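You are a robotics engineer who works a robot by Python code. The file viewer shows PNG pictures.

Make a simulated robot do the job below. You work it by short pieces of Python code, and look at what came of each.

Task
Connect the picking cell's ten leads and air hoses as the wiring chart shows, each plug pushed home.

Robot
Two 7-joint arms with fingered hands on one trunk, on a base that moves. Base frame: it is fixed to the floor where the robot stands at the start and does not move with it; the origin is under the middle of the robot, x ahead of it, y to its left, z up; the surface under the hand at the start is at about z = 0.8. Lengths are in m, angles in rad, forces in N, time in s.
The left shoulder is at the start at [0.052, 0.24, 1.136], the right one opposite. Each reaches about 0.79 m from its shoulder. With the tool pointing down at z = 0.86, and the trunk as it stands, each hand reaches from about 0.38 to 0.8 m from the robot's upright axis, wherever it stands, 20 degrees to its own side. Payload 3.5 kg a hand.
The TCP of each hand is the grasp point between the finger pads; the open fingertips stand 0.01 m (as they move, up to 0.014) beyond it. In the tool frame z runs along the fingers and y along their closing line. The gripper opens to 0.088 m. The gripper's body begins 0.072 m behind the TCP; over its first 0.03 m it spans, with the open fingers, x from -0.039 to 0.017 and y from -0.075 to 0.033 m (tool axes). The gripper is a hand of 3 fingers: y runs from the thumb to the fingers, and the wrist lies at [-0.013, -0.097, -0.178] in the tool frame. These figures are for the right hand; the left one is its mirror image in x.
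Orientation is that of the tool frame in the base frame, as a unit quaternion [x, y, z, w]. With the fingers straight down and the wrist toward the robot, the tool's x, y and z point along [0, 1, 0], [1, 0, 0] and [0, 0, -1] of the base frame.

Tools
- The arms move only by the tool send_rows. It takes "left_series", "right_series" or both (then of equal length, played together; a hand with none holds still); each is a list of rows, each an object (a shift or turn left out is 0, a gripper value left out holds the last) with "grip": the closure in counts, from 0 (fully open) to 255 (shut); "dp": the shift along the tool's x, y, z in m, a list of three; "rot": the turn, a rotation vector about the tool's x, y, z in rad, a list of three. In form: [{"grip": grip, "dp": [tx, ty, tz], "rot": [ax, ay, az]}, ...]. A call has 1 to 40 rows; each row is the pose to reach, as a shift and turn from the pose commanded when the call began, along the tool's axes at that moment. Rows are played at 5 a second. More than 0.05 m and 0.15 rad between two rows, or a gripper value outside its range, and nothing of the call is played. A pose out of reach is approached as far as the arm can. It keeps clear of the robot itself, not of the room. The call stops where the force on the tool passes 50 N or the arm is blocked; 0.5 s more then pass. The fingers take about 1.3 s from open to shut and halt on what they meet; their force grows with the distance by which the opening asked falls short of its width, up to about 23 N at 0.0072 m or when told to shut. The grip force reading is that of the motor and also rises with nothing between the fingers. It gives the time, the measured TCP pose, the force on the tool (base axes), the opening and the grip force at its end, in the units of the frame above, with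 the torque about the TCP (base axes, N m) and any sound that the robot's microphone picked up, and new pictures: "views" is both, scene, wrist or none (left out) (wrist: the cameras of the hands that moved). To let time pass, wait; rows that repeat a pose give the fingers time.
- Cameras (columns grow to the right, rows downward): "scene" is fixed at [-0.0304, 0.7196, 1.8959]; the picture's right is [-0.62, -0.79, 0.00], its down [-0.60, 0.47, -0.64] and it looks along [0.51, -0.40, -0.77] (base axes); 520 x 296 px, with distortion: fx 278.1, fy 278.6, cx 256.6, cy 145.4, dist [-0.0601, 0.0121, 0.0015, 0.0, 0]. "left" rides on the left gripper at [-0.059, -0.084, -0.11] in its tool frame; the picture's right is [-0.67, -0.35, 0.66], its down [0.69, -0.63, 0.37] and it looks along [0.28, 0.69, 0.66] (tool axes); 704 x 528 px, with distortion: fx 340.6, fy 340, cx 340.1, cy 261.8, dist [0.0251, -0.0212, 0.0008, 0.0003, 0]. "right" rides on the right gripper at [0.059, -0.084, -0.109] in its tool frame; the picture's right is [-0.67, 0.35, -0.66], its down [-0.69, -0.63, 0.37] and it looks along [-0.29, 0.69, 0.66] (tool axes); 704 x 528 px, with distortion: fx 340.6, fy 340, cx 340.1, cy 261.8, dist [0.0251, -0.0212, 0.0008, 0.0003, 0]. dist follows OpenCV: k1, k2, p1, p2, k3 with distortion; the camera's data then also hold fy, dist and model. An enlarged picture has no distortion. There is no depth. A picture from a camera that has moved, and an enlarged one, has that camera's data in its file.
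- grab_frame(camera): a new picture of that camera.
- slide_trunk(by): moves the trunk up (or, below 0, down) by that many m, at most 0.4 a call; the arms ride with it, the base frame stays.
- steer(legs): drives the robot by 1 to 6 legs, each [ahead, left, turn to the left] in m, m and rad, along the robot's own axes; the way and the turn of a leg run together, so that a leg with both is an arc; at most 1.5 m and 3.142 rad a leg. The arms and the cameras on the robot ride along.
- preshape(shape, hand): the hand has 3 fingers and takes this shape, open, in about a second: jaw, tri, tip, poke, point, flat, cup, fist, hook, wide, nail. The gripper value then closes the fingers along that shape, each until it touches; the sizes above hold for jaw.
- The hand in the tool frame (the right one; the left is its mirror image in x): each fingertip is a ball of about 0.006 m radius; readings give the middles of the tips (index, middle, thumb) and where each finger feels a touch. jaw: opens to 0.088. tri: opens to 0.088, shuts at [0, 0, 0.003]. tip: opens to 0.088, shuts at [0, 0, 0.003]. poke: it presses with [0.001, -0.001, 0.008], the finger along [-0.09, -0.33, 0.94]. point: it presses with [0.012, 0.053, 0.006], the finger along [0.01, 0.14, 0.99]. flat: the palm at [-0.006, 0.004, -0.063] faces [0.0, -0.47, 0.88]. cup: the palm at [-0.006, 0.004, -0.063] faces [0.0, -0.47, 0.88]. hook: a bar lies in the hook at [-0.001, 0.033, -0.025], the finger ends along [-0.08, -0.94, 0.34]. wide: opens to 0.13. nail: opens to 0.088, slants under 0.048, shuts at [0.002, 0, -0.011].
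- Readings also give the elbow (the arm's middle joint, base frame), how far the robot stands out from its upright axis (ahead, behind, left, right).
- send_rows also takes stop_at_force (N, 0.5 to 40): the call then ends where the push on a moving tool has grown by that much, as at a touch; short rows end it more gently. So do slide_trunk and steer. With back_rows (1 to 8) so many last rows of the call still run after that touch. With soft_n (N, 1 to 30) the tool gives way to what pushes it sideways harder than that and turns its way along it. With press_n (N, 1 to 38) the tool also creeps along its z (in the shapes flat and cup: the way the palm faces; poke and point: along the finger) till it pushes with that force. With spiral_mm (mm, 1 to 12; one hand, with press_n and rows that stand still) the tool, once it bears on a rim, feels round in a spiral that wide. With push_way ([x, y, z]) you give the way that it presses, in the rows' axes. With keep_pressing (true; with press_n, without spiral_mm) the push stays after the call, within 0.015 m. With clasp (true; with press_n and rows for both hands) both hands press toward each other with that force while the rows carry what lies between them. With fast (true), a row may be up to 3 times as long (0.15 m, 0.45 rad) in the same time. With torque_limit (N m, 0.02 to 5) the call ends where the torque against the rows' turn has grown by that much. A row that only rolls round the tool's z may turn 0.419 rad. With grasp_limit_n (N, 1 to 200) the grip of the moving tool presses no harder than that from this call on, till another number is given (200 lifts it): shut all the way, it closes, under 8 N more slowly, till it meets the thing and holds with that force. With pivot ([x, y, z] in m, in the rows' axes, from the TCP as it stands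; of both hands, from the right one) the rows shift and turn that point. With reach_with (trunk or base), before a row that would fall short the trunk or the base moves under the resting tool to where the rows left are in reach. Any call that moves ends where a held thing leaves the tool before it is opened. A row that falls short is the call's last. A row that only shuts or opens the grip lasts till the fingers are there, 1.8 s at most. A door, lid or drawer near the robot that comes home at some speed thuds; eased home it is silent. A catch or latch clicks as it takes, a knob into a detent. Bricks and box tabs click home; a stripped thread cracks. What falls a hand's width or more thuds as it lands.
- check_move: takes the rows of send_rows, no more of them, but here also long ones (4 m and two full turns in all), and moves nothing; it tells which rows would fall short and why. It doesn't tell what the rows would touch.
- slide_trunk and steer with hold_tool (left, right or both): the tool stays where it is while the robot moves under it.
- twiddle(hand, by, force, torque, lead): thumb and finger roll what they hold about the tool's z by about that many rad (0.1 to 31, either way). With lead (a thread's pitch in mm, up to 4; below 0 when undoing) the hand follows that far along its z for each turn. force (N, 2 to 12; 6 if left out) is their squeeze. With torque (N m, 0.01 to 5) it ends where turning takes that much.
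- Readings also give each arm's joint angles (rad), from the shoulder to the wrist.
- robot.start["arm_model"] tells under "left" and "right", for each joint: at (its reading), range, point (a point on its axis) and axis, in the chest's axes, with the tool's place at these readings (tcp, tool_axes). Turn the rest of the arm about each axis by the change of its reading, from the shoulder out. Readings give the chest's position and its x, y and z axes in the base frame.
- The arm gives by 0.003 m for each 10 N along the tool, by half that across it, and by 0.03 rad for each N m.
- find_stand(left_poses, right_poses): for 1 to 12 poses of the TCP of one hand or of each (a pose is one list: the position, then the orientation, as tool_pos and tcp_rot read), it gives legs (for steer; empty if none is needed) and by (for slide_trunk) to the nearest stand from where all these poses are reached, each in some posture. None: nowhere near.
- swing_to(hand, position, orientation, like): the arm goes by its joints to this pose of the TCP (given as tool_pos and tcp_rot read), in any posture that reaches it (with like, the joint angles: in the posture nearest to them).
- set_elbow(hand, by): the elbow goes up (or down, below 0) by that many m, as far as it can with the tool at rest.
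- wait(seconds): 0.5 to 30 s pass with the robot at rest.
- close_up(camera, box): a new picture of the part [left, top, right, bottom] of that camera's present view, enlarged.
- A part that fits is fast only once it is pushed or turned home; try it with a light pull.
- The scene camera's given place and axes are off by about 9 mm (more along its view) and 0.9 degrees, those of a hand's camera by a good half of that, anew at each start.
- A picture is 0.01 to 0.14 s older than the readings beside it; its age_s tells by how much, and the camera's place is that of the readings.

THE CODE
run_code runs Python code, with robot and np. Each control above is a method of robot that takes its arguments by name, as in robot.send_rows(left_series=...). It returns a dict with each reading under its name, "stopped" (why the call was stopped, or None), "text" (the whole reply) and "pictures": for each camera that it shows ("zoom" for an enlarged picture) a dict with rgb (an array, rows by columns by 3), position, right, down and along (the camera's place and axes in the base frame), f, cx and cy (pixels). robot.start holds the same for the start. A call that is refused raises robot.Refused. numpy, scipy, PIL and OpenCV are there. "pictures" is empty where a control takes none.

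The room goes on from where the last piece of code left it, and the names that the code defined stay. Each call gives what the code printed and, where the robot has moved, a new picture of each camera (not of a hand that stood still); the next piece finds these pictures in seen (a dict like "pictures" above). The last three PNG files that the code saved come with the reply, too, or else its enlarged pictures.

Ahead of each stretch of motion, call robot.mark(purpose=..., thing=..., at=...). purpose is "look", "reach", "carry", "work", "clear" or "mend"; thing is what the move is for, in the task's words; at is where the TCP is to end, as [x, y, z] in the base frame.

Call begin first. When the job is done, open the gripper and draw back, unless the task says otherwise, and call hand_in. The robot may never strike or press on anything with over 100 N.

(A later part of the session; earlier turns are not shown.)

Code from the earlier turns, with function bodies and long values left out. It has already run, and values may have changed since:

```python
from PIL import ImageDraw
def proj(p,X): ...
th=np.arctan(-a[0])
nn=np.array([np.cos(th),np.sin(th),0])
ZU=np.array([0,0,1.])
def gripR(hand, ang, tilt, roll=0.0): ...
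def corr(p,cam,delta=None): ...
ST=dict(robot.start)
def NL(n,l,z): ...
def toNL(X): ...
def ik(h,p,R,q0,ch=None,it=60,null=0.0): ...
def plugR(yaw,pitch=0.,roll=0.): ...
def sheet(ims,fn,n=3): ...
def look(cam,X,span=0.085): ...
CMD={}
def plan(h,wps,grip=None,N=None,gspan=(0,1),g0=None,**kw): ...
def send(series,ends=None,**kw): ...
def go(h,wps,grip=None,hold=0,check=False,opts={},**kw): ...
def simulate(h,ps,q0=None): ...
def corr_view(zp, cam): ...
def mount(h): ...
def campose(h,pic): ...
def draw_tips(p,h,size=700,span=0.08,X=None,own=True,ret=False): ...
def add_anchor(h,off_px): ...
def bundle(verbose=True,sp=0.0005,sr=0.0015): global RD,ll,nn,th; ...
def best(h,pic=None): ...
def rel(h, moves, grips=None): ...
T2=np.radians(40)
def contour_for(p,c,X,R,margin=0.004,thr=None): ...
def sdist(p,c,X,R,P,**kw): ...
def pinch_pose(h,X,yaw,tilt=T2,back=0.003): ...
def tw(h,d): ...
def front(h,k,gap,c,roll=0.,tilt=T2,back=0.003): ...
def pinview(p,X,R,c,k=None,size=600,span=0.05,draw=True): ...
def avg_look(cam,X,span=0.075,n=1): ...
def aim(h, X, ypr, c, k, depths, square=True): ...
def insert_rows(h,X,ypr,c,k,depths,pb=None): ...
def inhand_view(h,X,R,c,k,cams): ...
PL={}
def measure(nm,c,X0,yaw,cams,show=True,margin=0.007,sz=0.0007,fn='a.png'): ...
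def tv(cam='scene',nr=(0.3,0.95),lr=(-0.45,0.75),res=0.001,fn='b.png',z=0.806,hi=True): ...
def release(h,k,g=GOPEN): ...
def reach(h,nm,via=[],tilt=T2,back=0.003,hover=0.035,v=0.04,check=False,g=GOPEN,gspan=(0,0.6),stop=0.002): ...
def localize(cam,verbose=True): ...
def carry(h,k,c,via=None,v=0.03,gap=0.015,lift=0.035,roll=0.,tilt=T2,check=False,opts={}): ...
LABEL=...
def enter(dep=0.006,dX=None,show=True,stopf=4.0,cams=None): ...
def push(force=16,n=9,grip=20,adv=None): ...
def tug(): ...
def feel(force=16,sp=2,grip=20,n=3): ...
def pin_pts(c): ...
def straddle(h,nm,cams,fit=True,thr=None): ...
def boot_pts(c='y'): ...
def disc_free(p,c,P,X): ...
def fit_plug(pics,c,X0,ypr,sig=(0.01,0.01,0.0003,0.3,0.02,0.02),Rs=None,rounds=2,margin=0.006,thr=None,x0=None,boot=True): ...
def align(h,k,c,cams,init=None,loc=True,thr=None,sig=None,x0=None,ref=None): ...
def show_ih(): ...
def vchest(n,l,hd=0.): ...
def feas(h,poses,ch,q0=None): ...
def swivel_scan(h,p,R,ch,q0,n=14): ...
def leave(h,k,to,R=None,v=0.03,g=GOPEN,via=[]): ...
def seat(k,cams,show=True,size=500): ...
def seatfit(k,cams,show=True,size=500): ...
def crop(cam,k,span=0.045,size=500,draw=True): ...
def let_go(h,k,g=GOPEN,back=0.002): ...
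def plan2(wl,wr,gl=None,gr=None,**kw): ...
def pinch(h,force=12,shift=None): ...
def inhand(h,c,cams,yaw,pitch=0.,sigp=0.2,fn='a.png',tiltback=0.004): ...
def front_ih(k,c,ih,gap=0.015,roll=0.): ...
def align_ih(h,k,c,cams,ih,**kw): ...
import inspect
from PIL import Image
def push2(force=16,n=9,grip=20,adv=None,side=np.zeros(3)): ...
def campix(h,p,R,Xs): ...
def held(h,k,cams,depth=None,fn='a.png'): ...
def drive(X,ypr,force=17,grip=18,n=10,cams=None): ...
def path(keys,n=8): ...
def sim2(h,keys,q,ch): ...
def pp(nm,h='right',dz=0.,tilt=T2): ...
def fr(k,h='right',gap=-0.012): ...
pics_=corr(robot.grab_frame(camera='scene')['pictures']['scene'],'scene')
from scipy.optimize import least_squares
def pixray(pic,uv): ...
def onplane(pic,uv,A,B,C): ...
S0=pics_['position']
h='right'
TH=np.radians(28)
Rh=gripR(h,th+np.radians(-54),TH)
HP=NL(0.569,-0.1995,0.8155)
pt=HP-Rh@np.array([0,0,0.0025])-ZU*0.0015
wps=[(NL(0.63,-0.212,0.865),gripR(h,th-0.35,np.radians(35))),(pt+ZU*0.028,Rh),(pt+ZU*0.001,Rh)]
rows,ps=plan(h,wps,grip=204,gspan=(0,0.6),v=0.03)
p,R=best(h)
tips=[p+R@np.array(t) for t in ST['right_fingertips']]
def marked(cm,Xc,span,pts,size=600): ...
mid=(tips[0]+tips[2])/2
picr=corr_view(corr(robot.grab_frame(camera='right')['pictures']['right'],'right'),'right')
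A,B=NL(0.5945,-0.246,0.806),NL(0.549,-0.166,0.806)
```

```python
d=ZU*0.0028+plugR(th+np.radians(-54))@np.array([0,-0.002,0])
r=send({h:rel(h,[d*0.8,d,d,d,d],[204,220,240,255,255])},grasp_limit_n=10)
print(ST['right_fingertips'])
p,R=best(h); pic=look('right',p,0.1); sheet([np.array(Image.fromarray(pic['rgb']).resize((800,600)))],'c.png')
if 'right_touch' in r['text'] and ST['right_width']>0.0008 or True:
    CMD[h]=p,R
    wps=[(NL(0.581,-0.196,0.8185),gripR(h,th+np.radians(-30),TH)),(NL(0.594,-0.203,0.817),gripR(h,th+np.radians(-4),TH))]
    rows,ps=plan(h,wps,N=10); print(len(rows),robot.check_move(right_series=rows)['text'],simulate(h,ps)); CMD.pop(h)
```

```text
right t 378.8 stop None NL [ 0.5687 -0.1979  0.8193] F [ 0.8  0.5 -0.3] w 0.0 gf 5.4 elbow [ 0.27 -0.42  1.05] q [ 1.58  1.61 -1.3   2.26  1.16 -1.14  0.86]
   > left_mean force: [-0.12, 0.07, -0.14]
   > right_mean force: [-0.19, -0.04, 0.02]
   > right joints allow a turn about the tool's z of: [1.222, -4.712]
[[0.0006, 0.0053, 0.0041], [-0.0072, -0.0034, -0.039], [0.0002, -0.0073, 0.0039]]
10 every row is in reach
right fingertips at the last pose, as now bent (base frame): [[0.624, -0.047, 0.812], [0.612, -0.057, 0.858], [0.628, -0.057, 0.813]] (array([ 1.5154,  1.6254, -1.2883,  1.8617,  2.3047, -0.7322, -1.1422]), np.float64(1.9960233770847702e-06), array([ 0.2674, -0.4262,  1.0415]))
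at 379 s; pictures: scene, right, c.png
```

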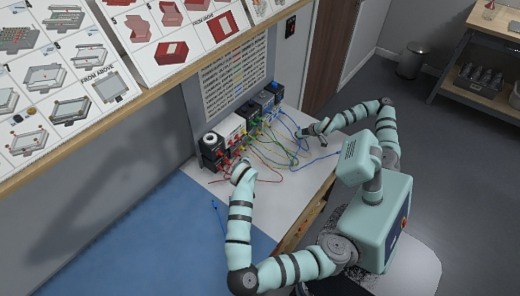

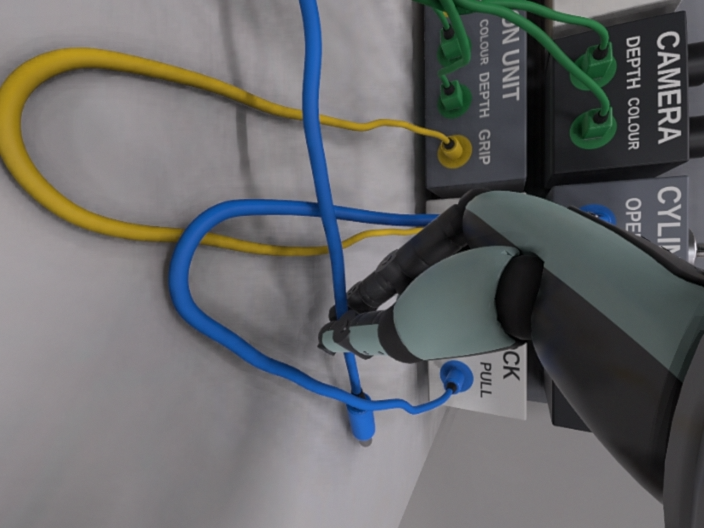

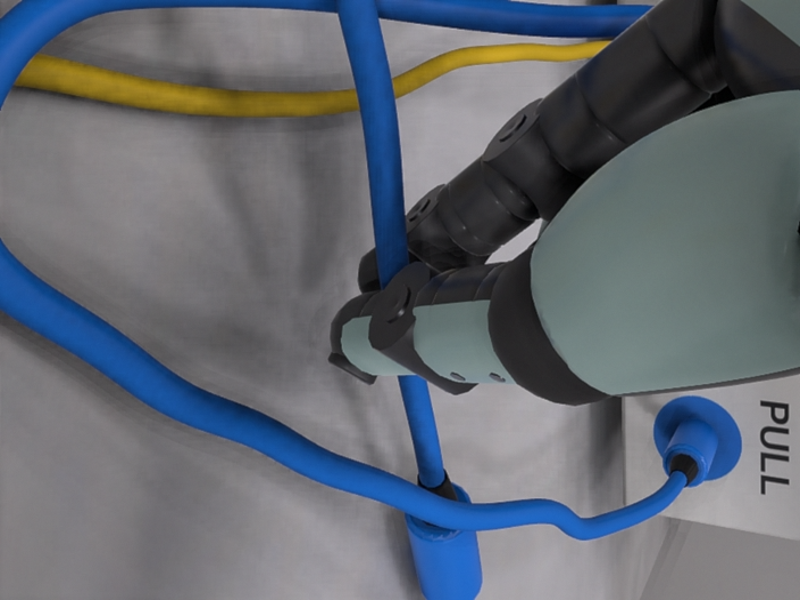

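```python
d=ZU*0.005
r=send({h:rel(h,[d*0.4,d,d],[225,214,214])})
localize('right',verbose=False)
p,R=best(h); tips=[p+R@np.array(t) for t in ST['right_fingertips']]; mid=(tips[0]+tips[2])/2; print('tips',[np.round(toNL(t),4) for t in tips], np.round(toNL(mid),4))
pr=corr_view(look('right',mid,0.07),'right'); ps_=avg_look('scene',mid,0.07,3); ps_=corr_view(ps_,'scene')
for nm,pic in (('a.png',pr),('b.png',ps_)):
    I=Image.fromarray(pic['rgb']); k_=1 if nm=='a.png' else 2; I=I.resize((I.size[0]*k_,I.size[1]*k_),Image.BICUBIC); dr=ImageDraw.Draw(I)
    for X_,col in [(mid,(255,0,0)),(tips[0],(0,255,0)),(tips[2],(0,255,0))]:
        u,v=(proj(pic,X_)[0]+0.5)*k_-0.5; dr.line([(u-6,v),(u+6,v)],fill=col); dr.line([(u,v-6),(u,v+6)],fill=col); print(nm,round(u),round(v))
    I.save(nm)
```

```text
right t 380.4 stop None NL [ 0.5671 -0.1982  0.8245] F [ 0.7 -0.4  0.4] w 0.0187 gf 0.0 elbow [ 0.27 -0.42  1.05] q [ 1.59  1.62 -1.29  2.26  1.18 -1.14  0.85]
   > right joints allow a turn about the tool's z of: [1.222, -4.712]
tips [array([ 0.5801, -0.1922,  0.8213]), array([ 0.5583, -0.1918,  0.8619]), array([ 0.5563, -0.209 ,  0.8225])] [ 0.5682 -0.2006  0.8219]
a.png 358 263
a.png 390 186
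a.png 320 353
b.png 517 296
b.png 483 296
b.png 551 297
at 380 s; pictures: scene, right, a.png, b.png
```

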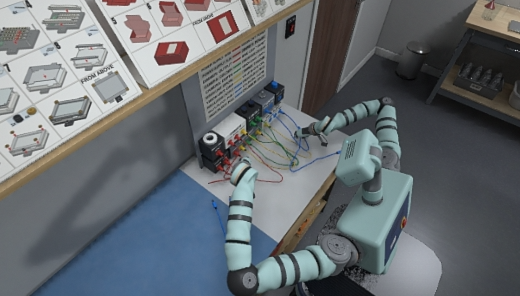

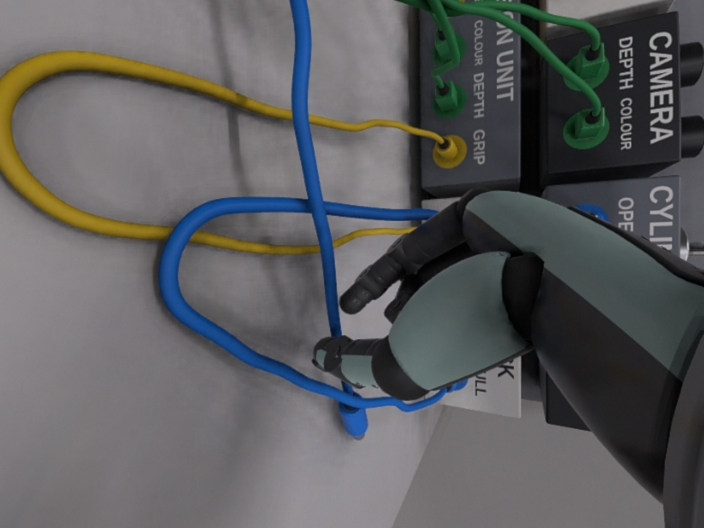

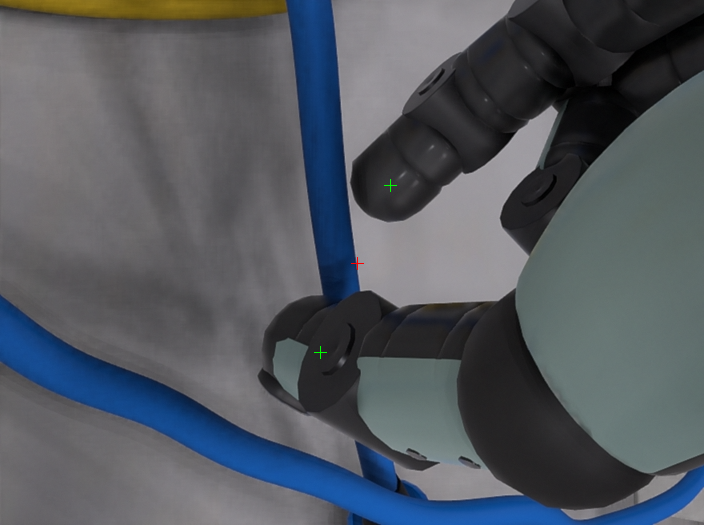

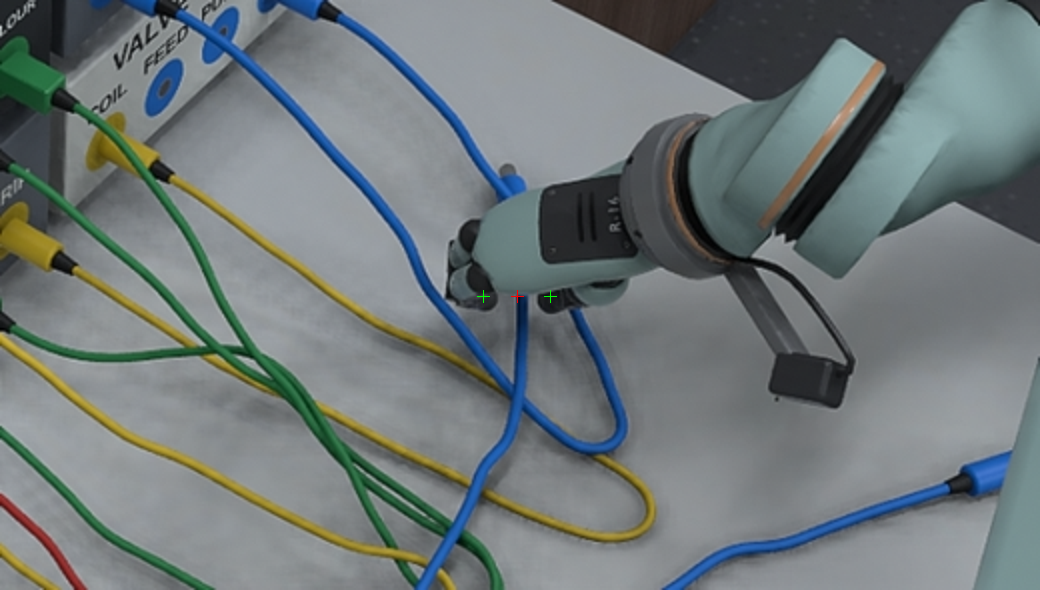

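```python
d=-ZU*0.0011+plugR(th+np.radians(-54))@np.array([0,-0.0015,0])
r=send({h:rel(h,[d,d,d,d,d],[214,228,242,255,255])},grasp_limit_n=7.5)
print(ST['right_fingertips'])
p,R=best(h); pic=look('right',p,0.07); sheet([np.array(Image.fromarray(pic['rgb']).resize((800,600)))],'c.png')
```

```text
right t 382.9 stop None NL [ 0.5661 -0.1998  0.8232] F [-0.2 -0.9  0.2] w 0.0042 gf 8.0 elbow [ 0.27 -0.42  1.05] q [ 1.58  1.62 -1.29  2.26  1.18 -1.14  0.85]
   > left_mean force: [-0.01, -0.07, -0.3]
   > right_mean force: [-0.04, 0.22, -0.02]
   > right joints allow a turn about the tool's z of: [1.222, -4.712]
[[0.0006, 0.007, 0.0029], [-0.0072, -0.0029, -0.0462], [-0.0002, -0.007, 0.0013]]
at 383 s; pictures: scene, right, c.png
```

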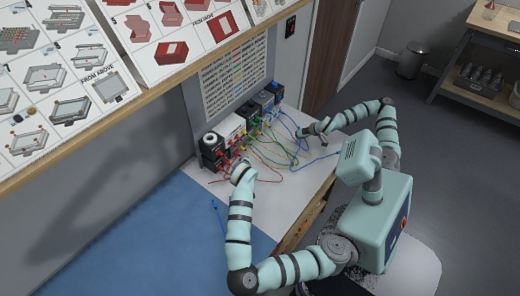

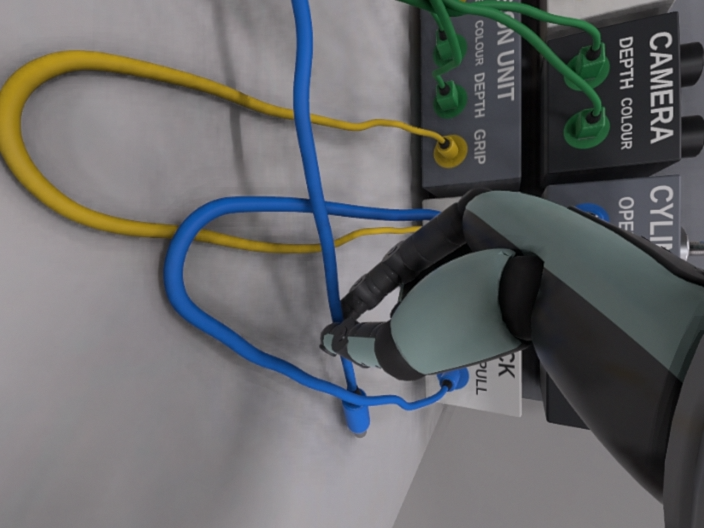

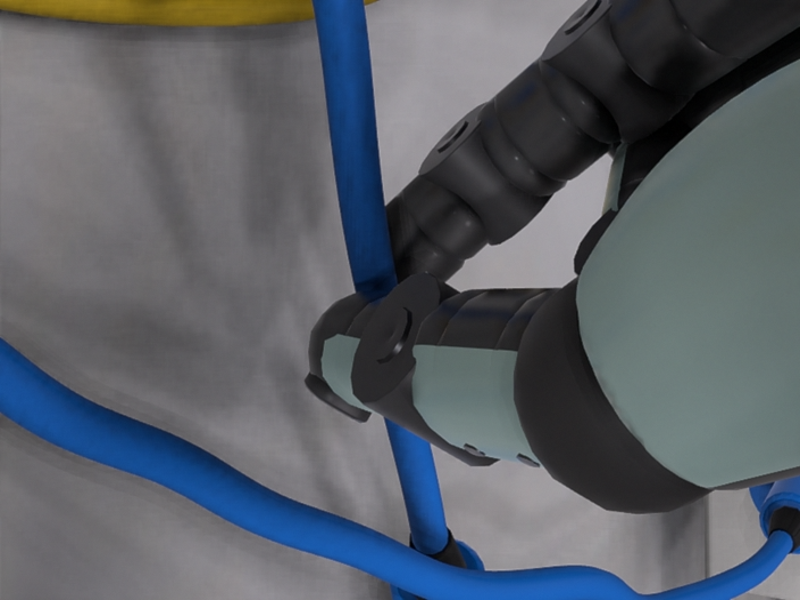

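```python
CMD[h]=best(h)
wps=[(NL(0.572,-0.191,0.8215),gripR(h,th+np.radians(-33),TH)),(NL(0.592,-0.202,0.8195),gripR(h,th+np.radians(-2),TH))]
rows,ps=plan(h,wps,N=11)
robot.mark(purpose='mend',thing='blue air hose that slipped from the fingers',at=[float(v) for v in wps[-1][0]])
r=send({h:rows},{h:ps[-1]})
tv(lr=(-0.42,0.1),nr=(0.30,0.80),res=0.0005)
```

```text
right t 385.4 stop None NL [ 0.593  -0.201   0.8219] F [-0.6 -0.5  0.5] w 0.0042 gf 7.9 elbow [ 0.26 -0.43  1.04] q [ 1.46  1.63 -1.21  1.86  2.35 -0.78 -1.18]
   > right joints allow a turn about the tool's z of: [0.349, -3.665]
   err [1.  1.  2.4] [ 5.6  0.4 -2.3]
at 385 s; pictures: scene, right, b.png
```

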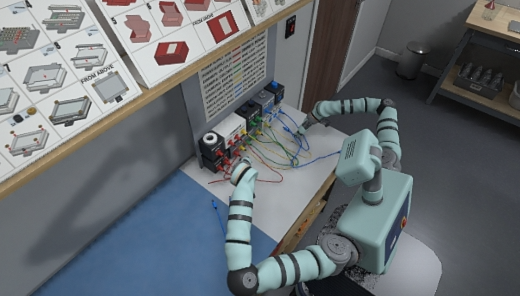

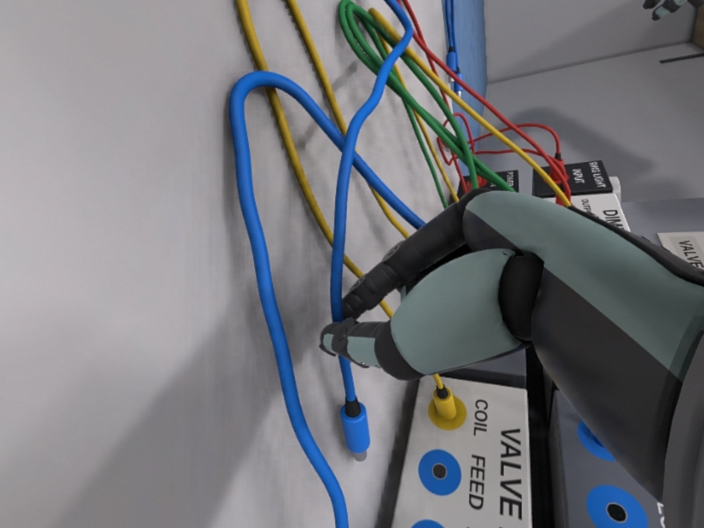

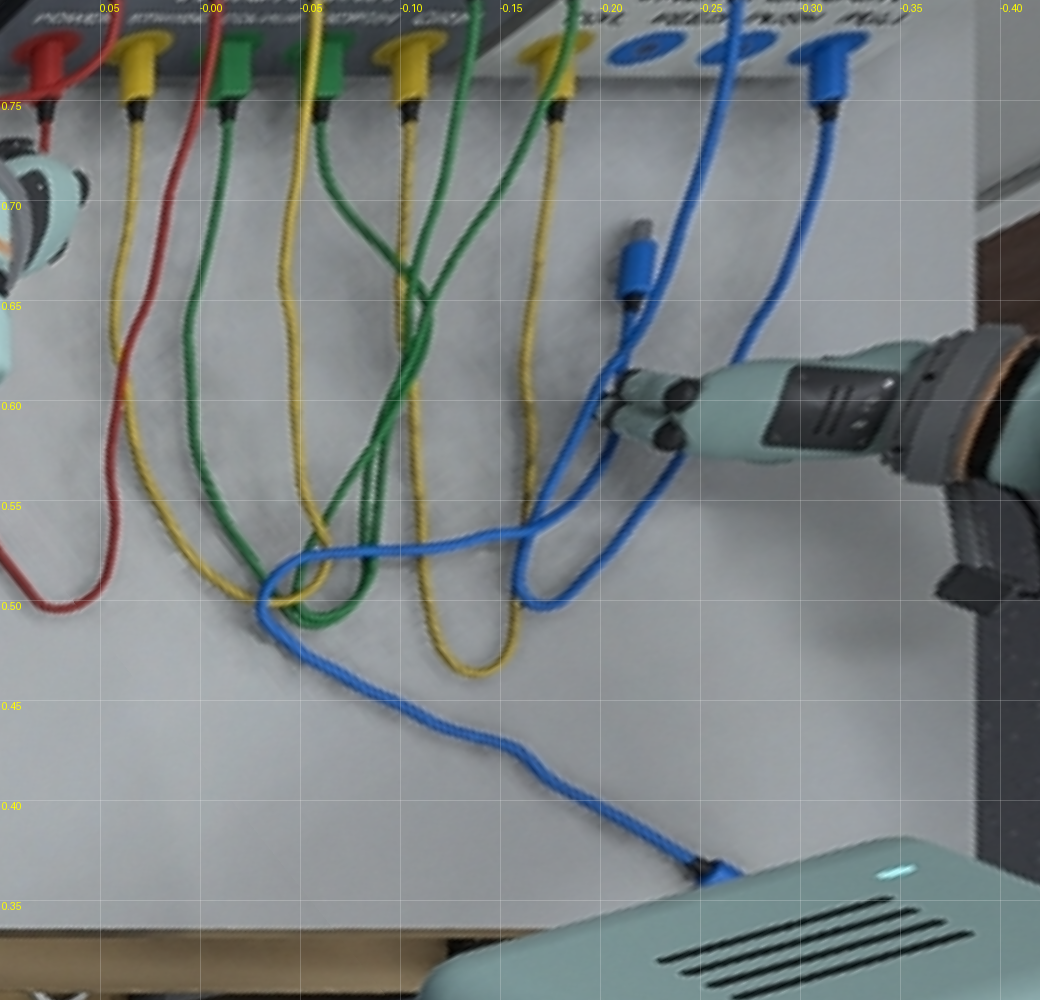

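```python
CMD[h]=best(h)
wps=[(NL(0.578,-0.203,0.87),gripR(h,th+np.radians(-8),TH)),(NL(0.555,-0.213,0.912),gripR(h,th+np.radians(-40),TH)),(NL(0.553,-0.245,0.89),gripR(h,th+np.radians(-74),TH)),(NL(0.553,-0.24,0.8165),gripR(h,th+np.radians(-78),TH))]
rows,ps=plan(h,wps,v=0.022); t=robot.check_move(right_series=rows)['text']; print(len(rows),t)
qq=np.array(ST['right_joint angles']); o=[]
for p_,R_ in ps:
    qq,e,el=ik('right',p_,R_,qq); o.append((qq[3],el[2],e))
print(np.max(o,0),np.min(o,0))
if 'every row' in t and np.min(o,0)[1]>0.92:
    robot.mark(purpose='mend',thing='blue air hose that slipped from the fingers',at=[float(v) for v in wps[-1][0]])
    r=send({h:rows},{h:ps[-1]})
tv(lr=(-0.42,0.1),nr=(0.30,0.80),res=0.0005)
```

```text
16 every row is in reach
right fingertips at the last pose, as now bent (base frame): [[0.601, -0.095, 0.812], [0.585, -0.084, 0.861], [0.588, -0.102, 0.813]]
[2.2731 1.0803 0.0001] [1.8652 1.0403 0.    ]
right t 388.9 stop None NL [ 0.5524 -0.2399  0.8154] F [ 0.2  0.5 -0.3] w 0.0041 gf 7.4 elbow [ 0.28 -0.42  1.05] q [ 1.65  1.6  -1.38  2.29  1.24 -1.54  1.36]
   > right joints allow a turn about the tool's z of: [0.873, -2.618]
   err [-0.6  0.1 -1.1] [-8.1 -2.2 -0.5]
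at 389 s; pictures: scene, right, b.png
```

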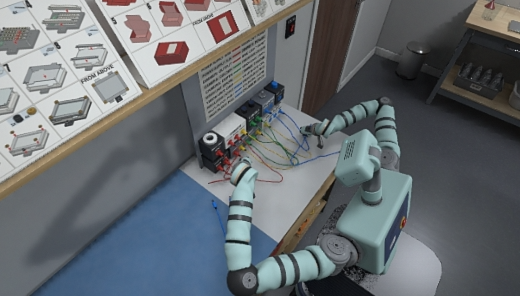

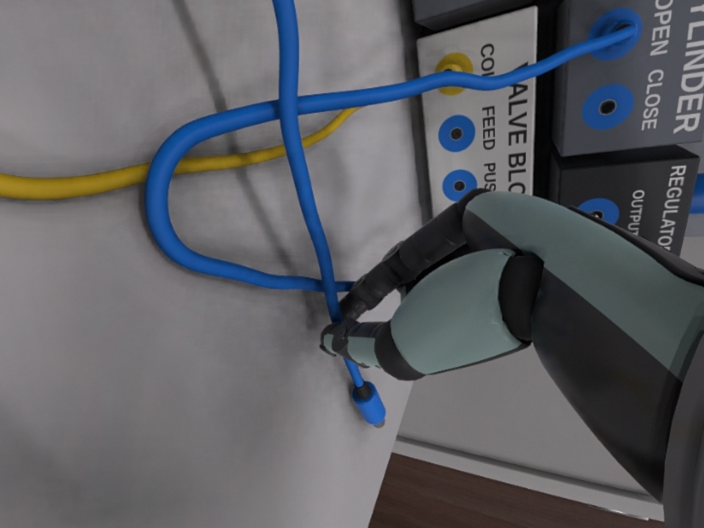

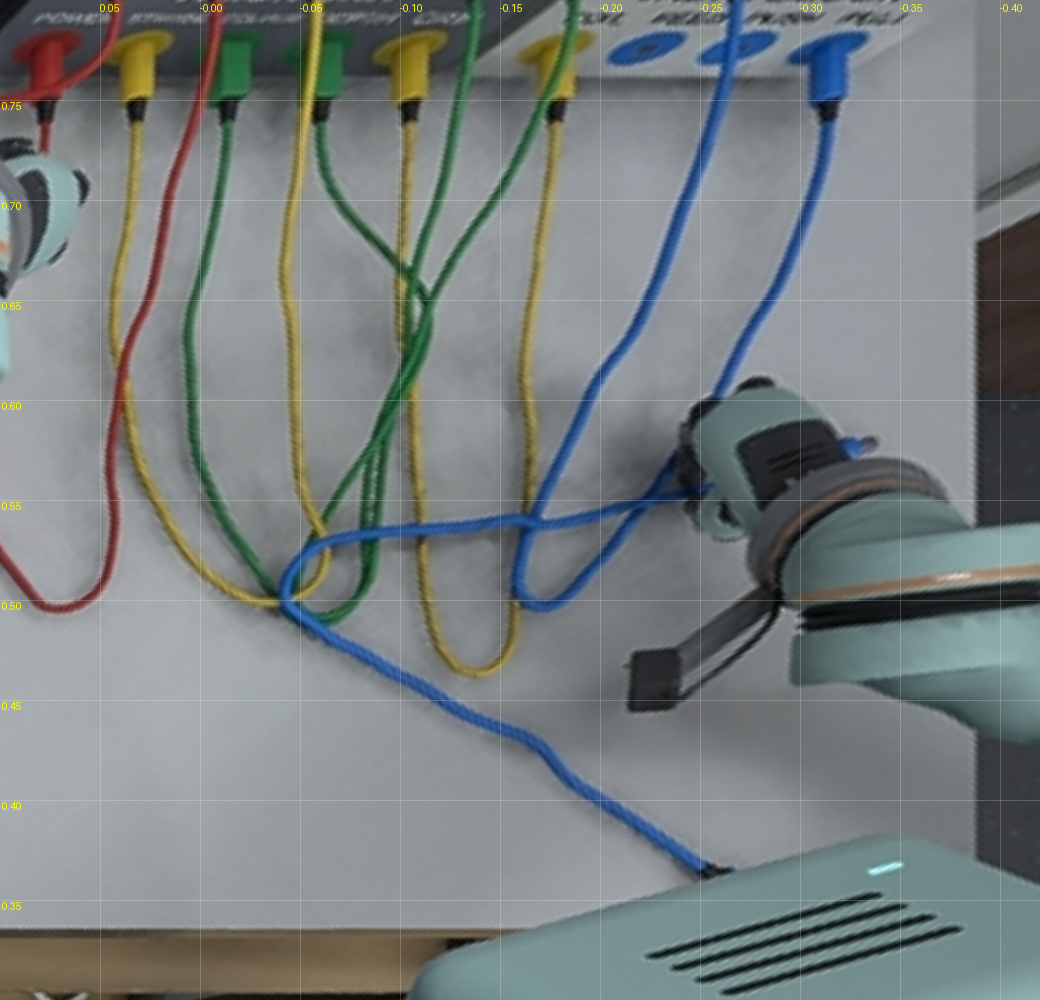

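```python
robot.mark(purpose='mend',thing='blue air hose plug',at=[float(v) for v in NL(0.57,-0.305,0.81)])
a_=plugR(th+np.radians(-75))[:,0]
r=send({h:rel(h,[a_*0,a_*0.002+ZU*0.003,a_*0.008+ZU*0.012],[215,191,191])})
localize('right',verbose=False)
ims=measure('B2a','b',NL(0.572,-0.311,0.808),th+np.radians(-70),('right','scene'),margin=0.008)
tv(lr=(-0.42,0.1),nr=(0.30,0.80),res=0.0007)
```

```text
right t 390.6 stop None NL [ 0.5541 -0.2488  0.8265] F [-0.2 -0.   0.5] w 0.0244 gf 0.0 elbow [ 0.27 -0.42  1.06] q [ 1.66  1.63 -1.36  2.28  1.27 -1.52  1.31]
   > right joints allow a turn about the tool's z of: [1.047, -2.443]
B2a NL [ 0.5699 -0.3109  0.8073] yaw rel -72.4
at 391 s; pictures: scene, right, a.png, b.png
```

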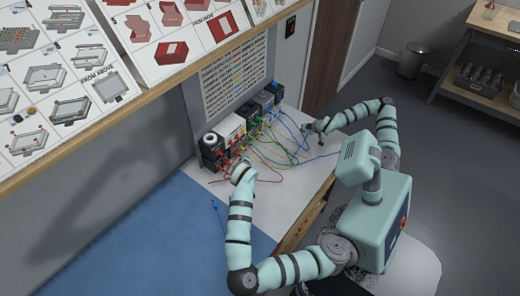

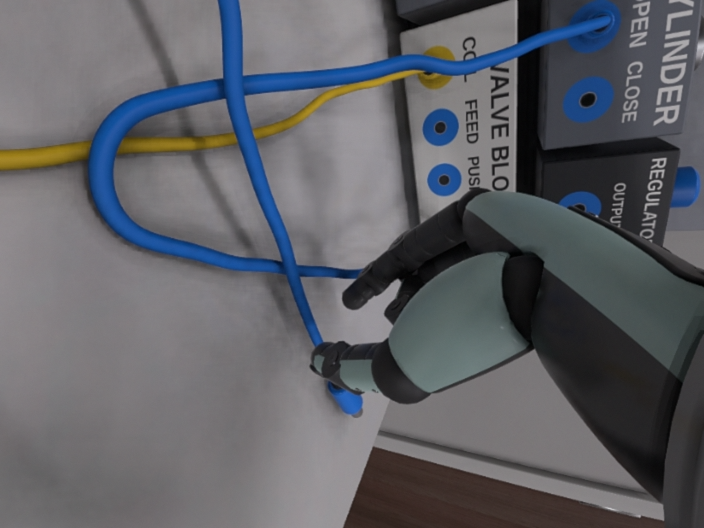

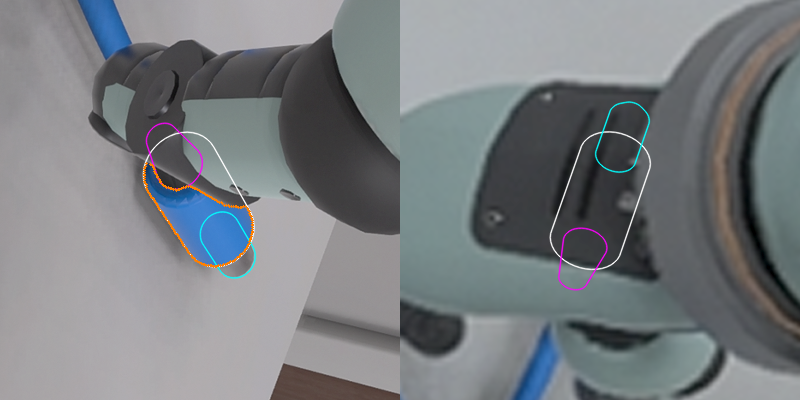

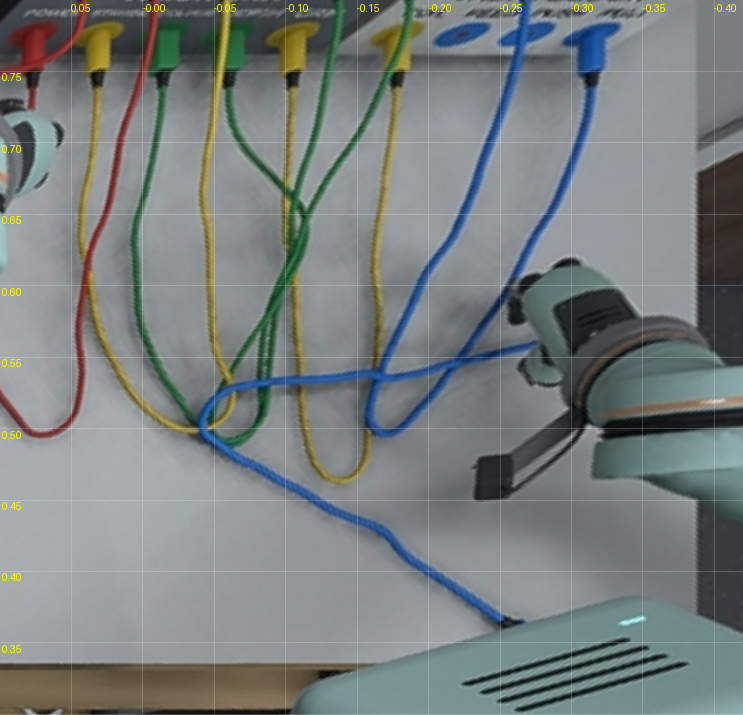

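```python
c,X,yaw=PL['B2a']; pg,Rg=pinch_pose(h,X,yaw,T2,0.004); CMD[h]=best(h)
r=go(h,[(pg+ZU*0.017-plugR(yaw)[:,0]*0.012,Rg),(pg+ZU*0.005,Rg)],v=0.02)
localize('right',verbose=False)
sh=straddle('right','B2a',('right',)); print(toNL(sh)*1000)
```

```text
right t 392.1 stop None NL [ 0.569  -0.3057  0.8141] F [-0.2 -0.5 -0.1] w 0.0244 gf 0.1 elbow [ 0.25 -0.43  1.05] q [ 1.55  1.7  -1.39  2.23  1.01 -1.37  1.11]
   > right joints allow a turn about the tool's z of: [1.047, -4.887]
   err [ 0.3  1.4 -0.4] [ 6.5  1.2 -3.3]
refit [ 0.5695 -0.3111  0.8077] -74.7
tips vs plug [[-3.7, 16.1, 4.3], [-2.9, -18.4, 4.5]] hand yaw -72.6
[ 1.7451 -1.9402  0.    ]
at 392 s; pictures: scene, right, a.png
```

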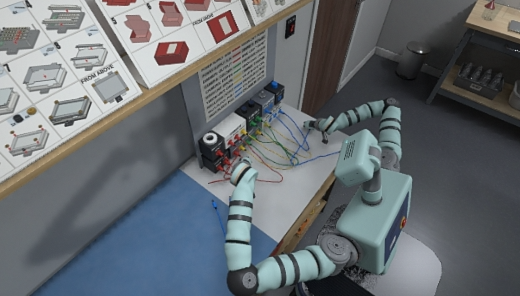

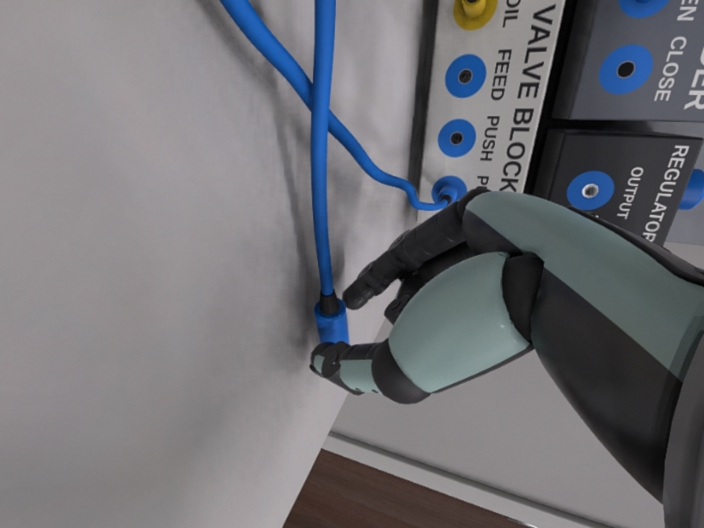

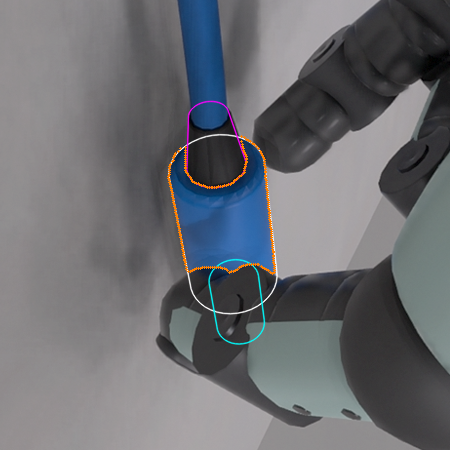

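```python
Rp=plugR(PL['B2a'][2])
r=pinch('right',shift=Rp@np.array([0.0005,0.001,0]))
robot.mark(purpose='carry',thing='blue air hose plug to '+LABEL['B_FEED'],at=[float(v) for v in front('right','B_FEED',0.018,'b')[0]])
r=send({h:rel(h,[ZU*0.004,ZU*0.012,ZU*0.024])})
localize('right',verbose=False)
ih=inhand('right','b',('right',),PL['B2a'][2],tiltback=0.005)
```

```text
right t 394.6 stop None NL [ 0.569  -0.3052  0.809 ] F [0.1 1.  2.3] w 0.0151 gf 11.9 elbow [ 0.25 -0.43  1.05] q [ 1.54  1.7  -1.39  2.23  0.99 -1.36  1.12]
   > left_mean force: [-0.17, 0.07, -0.06]
   > right_mean force: [-0.13, 0.03, 1.55]
   > right_touch: [[0.0015, 0.0081, 0.0038], -, [0.0005, -0.0061, 0.0018]]
   > right joints allow a turn about the tool's z of: [1.047, -4.887]
tips [[0.0, 0.0118, 0.0018], [-0.0069, -0.0025, -0.0473], [0.0001, -0.0093, 0.0011]]
right t 395.7 stop None NL [ 0.5699 -0.3052  0.8318] F [-0.6 -0.3  0.6] w 0.0151 gf 11.5 elbow [ 0.24 -0.43  1.06] q [ 1.58  1.73 -1.36  2.24  1.08 -1.38  1.08]
   > right_touch: [[-0.0005, 0.009, 0.0018], -, [0.0, -0.0061, 0.0023]]
   > right joints allow a turn about the tool's z of: [1.047, -4.887]
right centre in tool [-2.1  0.   4. ] ypr [-1.3 -1.7  0. ]
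at 396 s; pictures: scene, right, a.png
```

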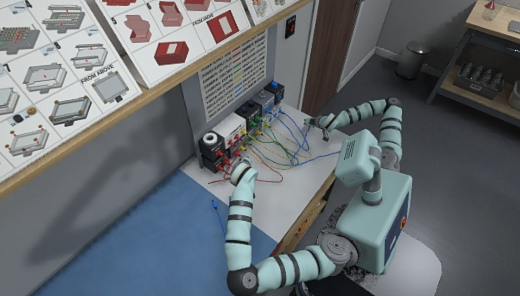

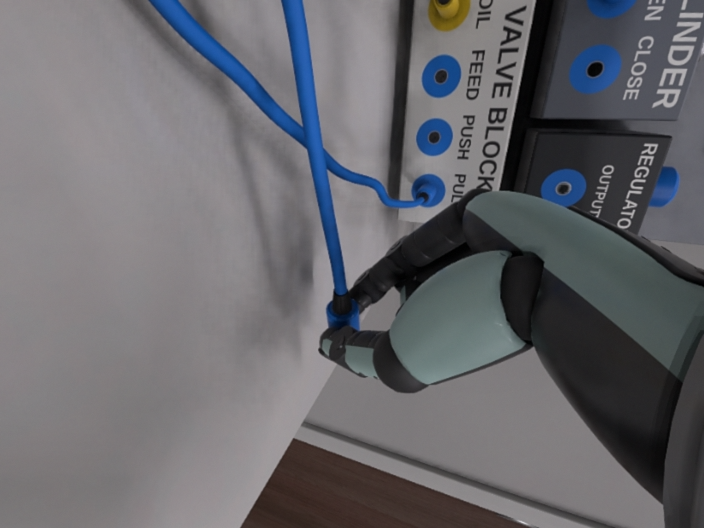

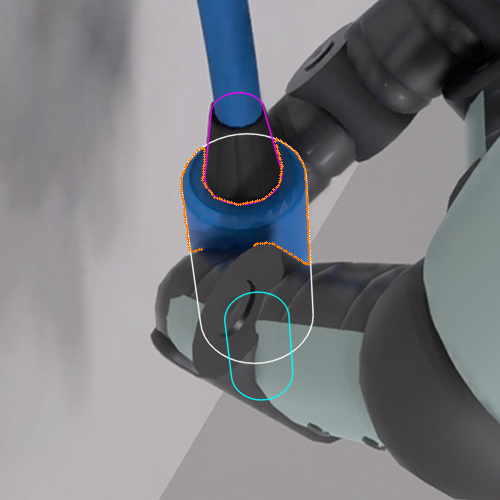

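```python
CMD[h]=best(h)
r=go(h,[(NL(0.595,-0.275,0.868),gripR(h,th-0.8,T2)),(NL(0.635,-0.225,0.868),gripR(h,th-0.25,T2))],v=0.025,opts={'grasp_limit_n':14})
if r['stopped'] is None:
    CMD[h]=best(h)
    r=go(h,[(NL(0.675,-0.203,0.848),gripR(h,th-0.03,T2)),front(h,'B_FEED',0.017,'b')],v=0.022,opts={'grasp_limit_n':14})
tv(lr=(-0.42,0.1),nr=(0.30,0.80),res=0.0007)
p,R=best('right')
align('right','B_FEED','b',('right','scene','left'),init=(p+nn*0.005-ZU*0.002,(th,0,0)),sig=(0.003,0.002,0.002,0.06,0.15,0.01))
```

```text
right t 398.1 stop None NL [ 0.634  -0.2244  0.8674] F [ 0.   0.1 -0.5] w 0.0139 gf 13.9 elbow [ 0.25 -0.42  1.06] q [ 1.6   1.69 -1.29  1.91  1.93 -0.57 -0.86]
   > right_touch: [[-0.0004, 0.0078, 0.0025], -, [-0.0006, -0.0059, 0.0014]]
   > right joints allow a turn about the tool's z of: [0.175, -3.84]
   err [-1.   0.6 -0.6] [-4.  -5.3  4. ]
right t 400.2 stop None NL [ 0.709  -0.1965  0.8386] F [-0.3  0.9 -0.3] w 0.0126 gf 13.4 elbow [ 0.33 -0.39  1.01] q [ 1.53  1.35 -1.18  1.44  2.37 -0.8  -1.42]
   > right_touch: [[0.0, 0.0085, 0.0019], -, [0.0011, -0.0059, 0.0015]]
   > right joints allow a turn about the tool's z of: [0.524, -3.491]
   err [-0.8 -0.9  0.3] [-2.5  7.8 -3.1]
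localize right ['RL_IN', 'PS_MAIN', 'PS_AUX', 'D_TRIG', 'V_POW', 'V_STR', 'V_COL', 'B_FEED', 'B_PUSH', 'Y_CLOSE'] [-0.3  0.3  0.3  1.   1.7  0.4] cost 11.5
localize left ['RL_IN', 'PS_MAIN', 'PS_AUX', 'D_OUT', 'D_POW', 'D_TRIG', 'V_POW', 'V_STR', 'V_COL', 'V_DEP', 'V_GRIP', 'C_DEP', 'C_COL', 'B_COIL', 'B_FEED', 'B_PUSH', 'B_PULL', 'Y_OPEN', 'Y_CLOSE', 'R_OUT'] [-0.3 -0.   0.5  0.6 -0.3 -1.4] cost 6.9
in hand: centre-TCP [ 3.3  1.5 -2. ] ypr [-3.  -0.3  0. ] tip-socket [-17.3  -0.6  -2.1]
at 400 s; pictures: scene, right, b.png, a.png
```

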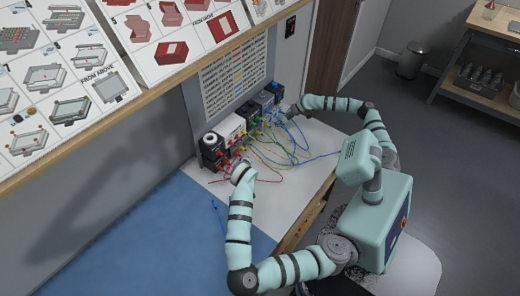

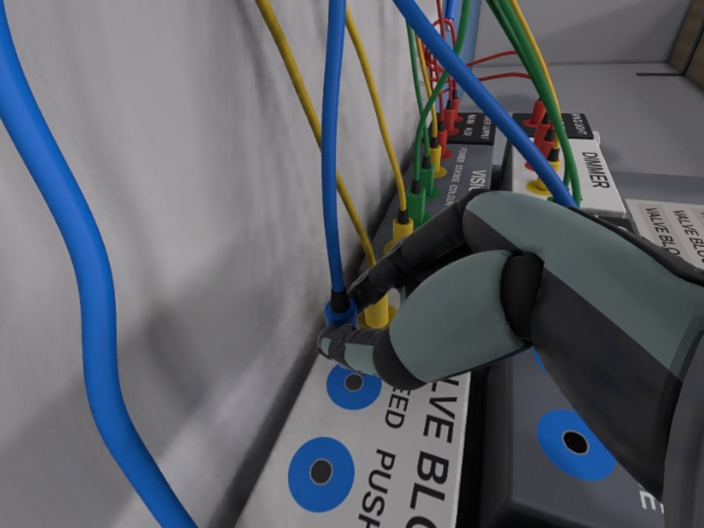

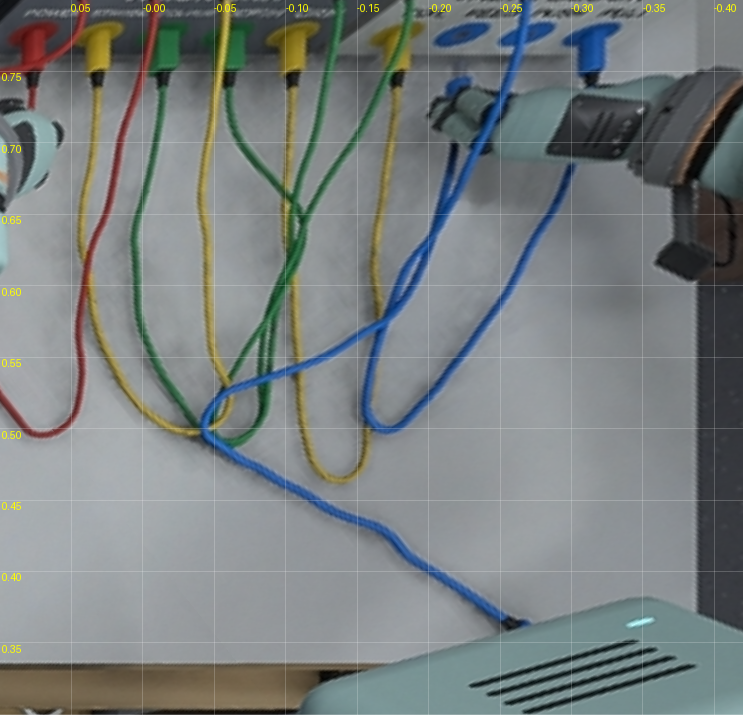

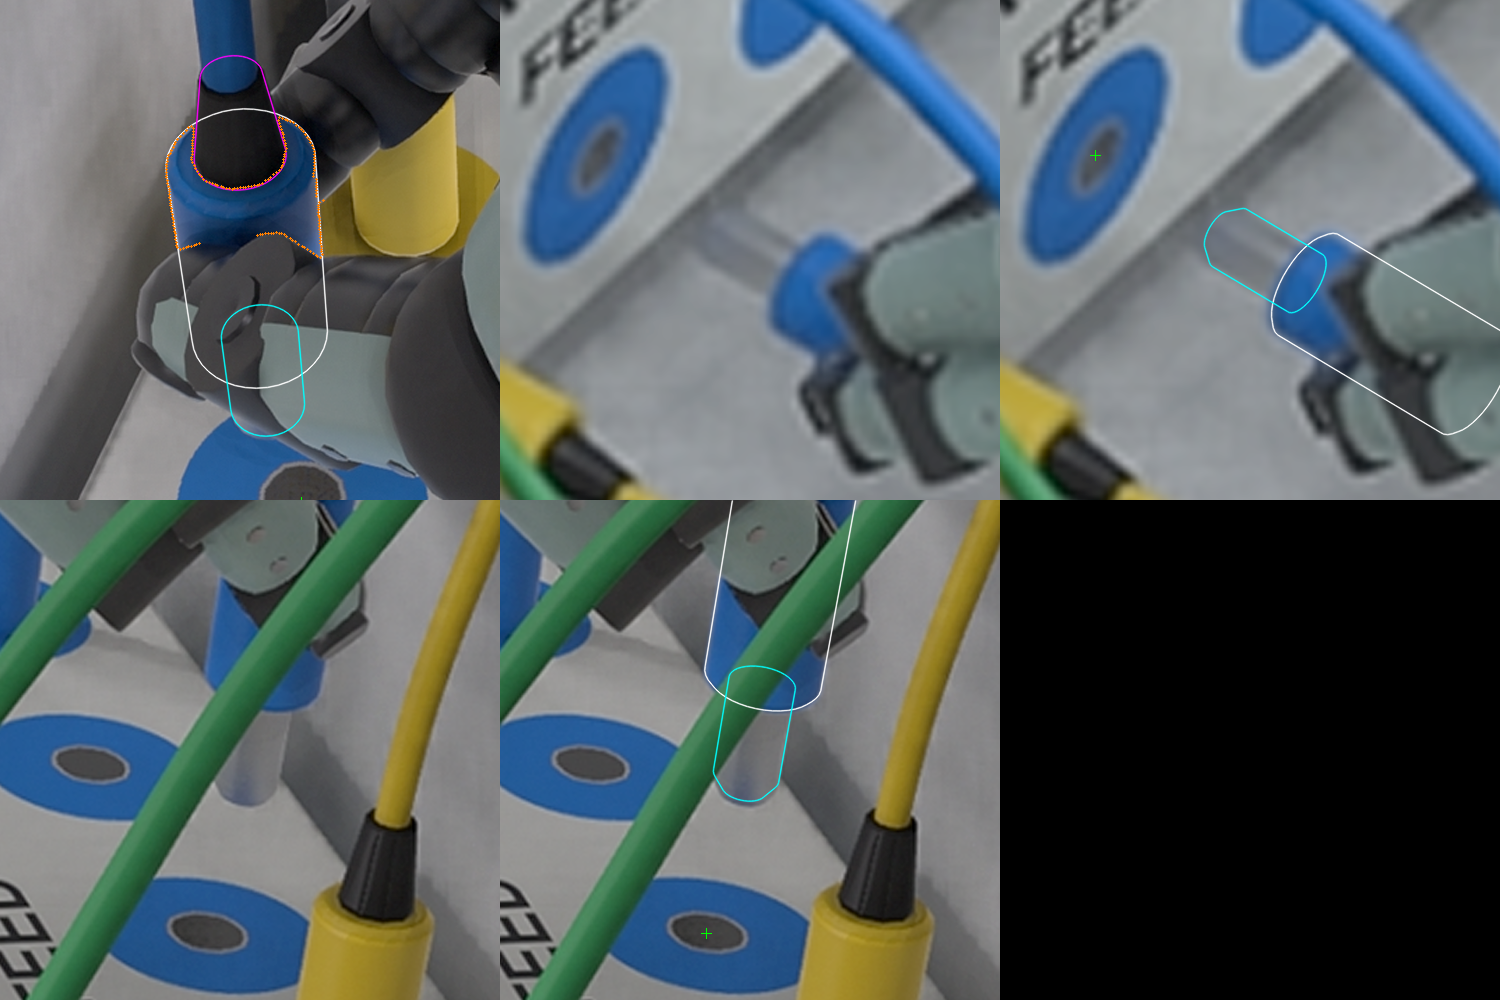

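```python
r=enter(dep=0.008,show=False)
X,ypr=held('right','B_FEED',('right','scene','left'))
```

```text
right t 402.5 stop None NL [ 0.7313 -0.1968  0.8407] F [-4.8  1.   0. ] w 0.0135 gf 14.5 elbow [ 0.35 -0.37  1.  ] q [ 1.56  1.27 -1.16  1.27  2.48 -0.92 -1.54]
   > right_touch: [[0.001, 0.0068, 0.0018], -, [-0.0001, -0.0063, 0.0017]]
   > right joints allow a turn about the tool's z of: [1.745, -3.316]
tip now [5.6 0.8 1.2] tips [0.0014, 0.0098, 0.0019] [0.0009, -0.0103, 0.0014]
B_FEED shoulder - socket [-9.4 -0.5  0.3] tip [ 4.6 -0.5  0.1] ypr [-0.  -1.1  0. ]
at 403 s; pictures: scene, right, a.png
```

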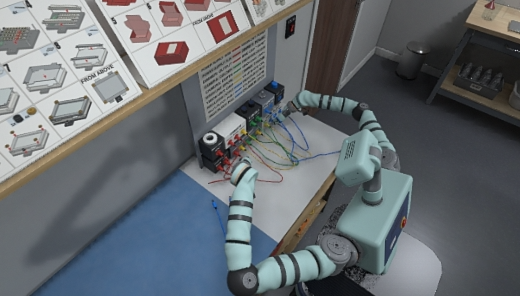

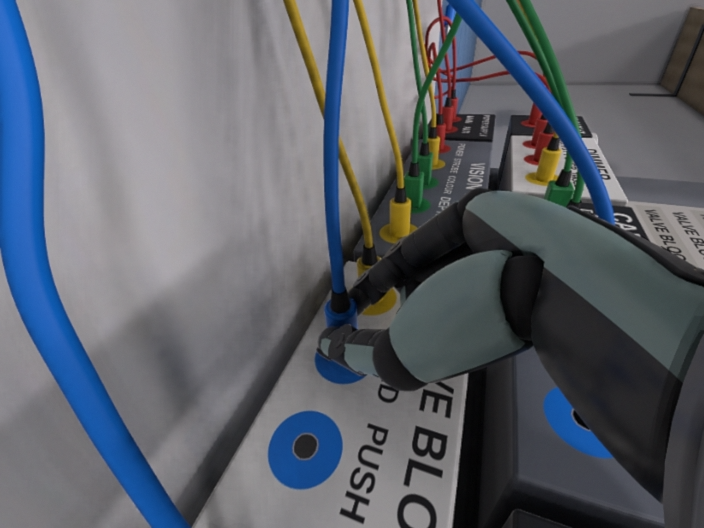

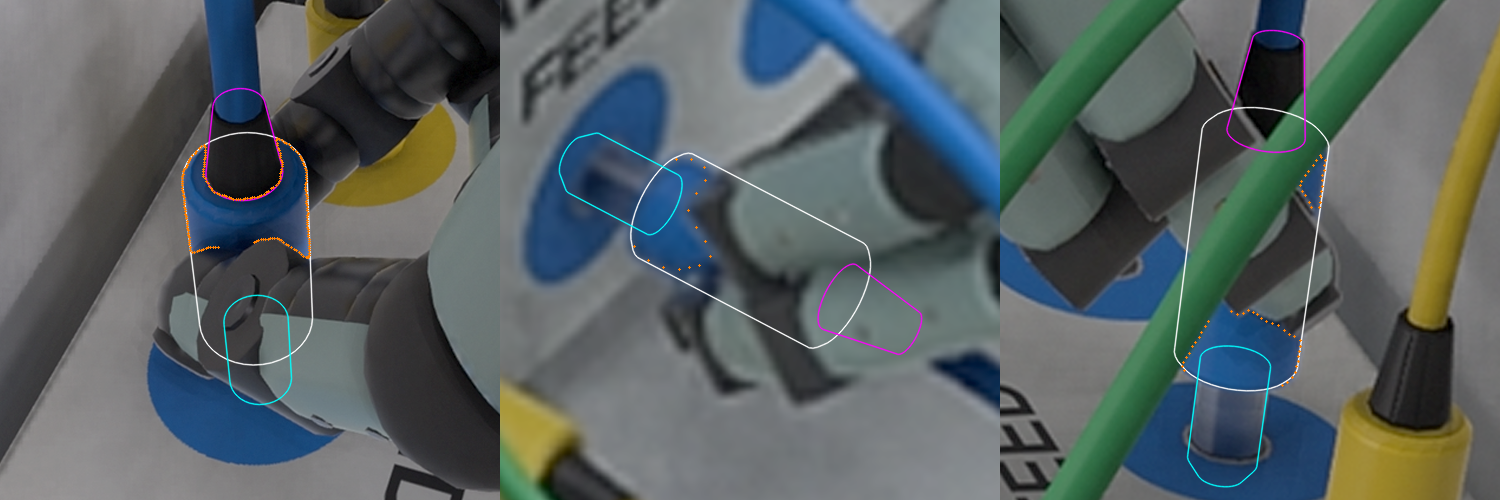

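```python
ok,(X,ypr)=drive(X,ypr)
tv(lr=(-0.42,0.6),nr=(0.30,0.95))
```

```text
side [ 0.  -1.  -1.2]
right t 404.9 stop None NL [ 0.744  -0.1969  0.8408] F [-14.3   0.3   0.5] w 0.0137 gf 17.8 elbow [ 0.36 -0.36  1.  ] q [ 1.57  1.22 -1.15  1.18  2.5  -0.97 -1.56]
   > left_mean force: [0.21, -0.04, 0.14]
   > right_mean force: [-11.94, -1.53, -0.35]
   > right_touch: [[0.0012, 0.0076, 0.0016], -, [0.0024, -0.0056, 0.0017]]
   > right joints allow a turn about the tool's z of: [1.745, -3.142]
   > heard: snap
TCP to face 13.2 tips [0.0014, 0.0098, 0.0019] [0.0029, -0.0093, 0.0003]
snap
B_FEED shoulder - socket [ 0.1 -0.1  0.3] tip [14.1 -0.2  0.4] ypr [-0.3  0.4 -0. ]
at 405 s; pictures: scene, right, a.png, b.png
```

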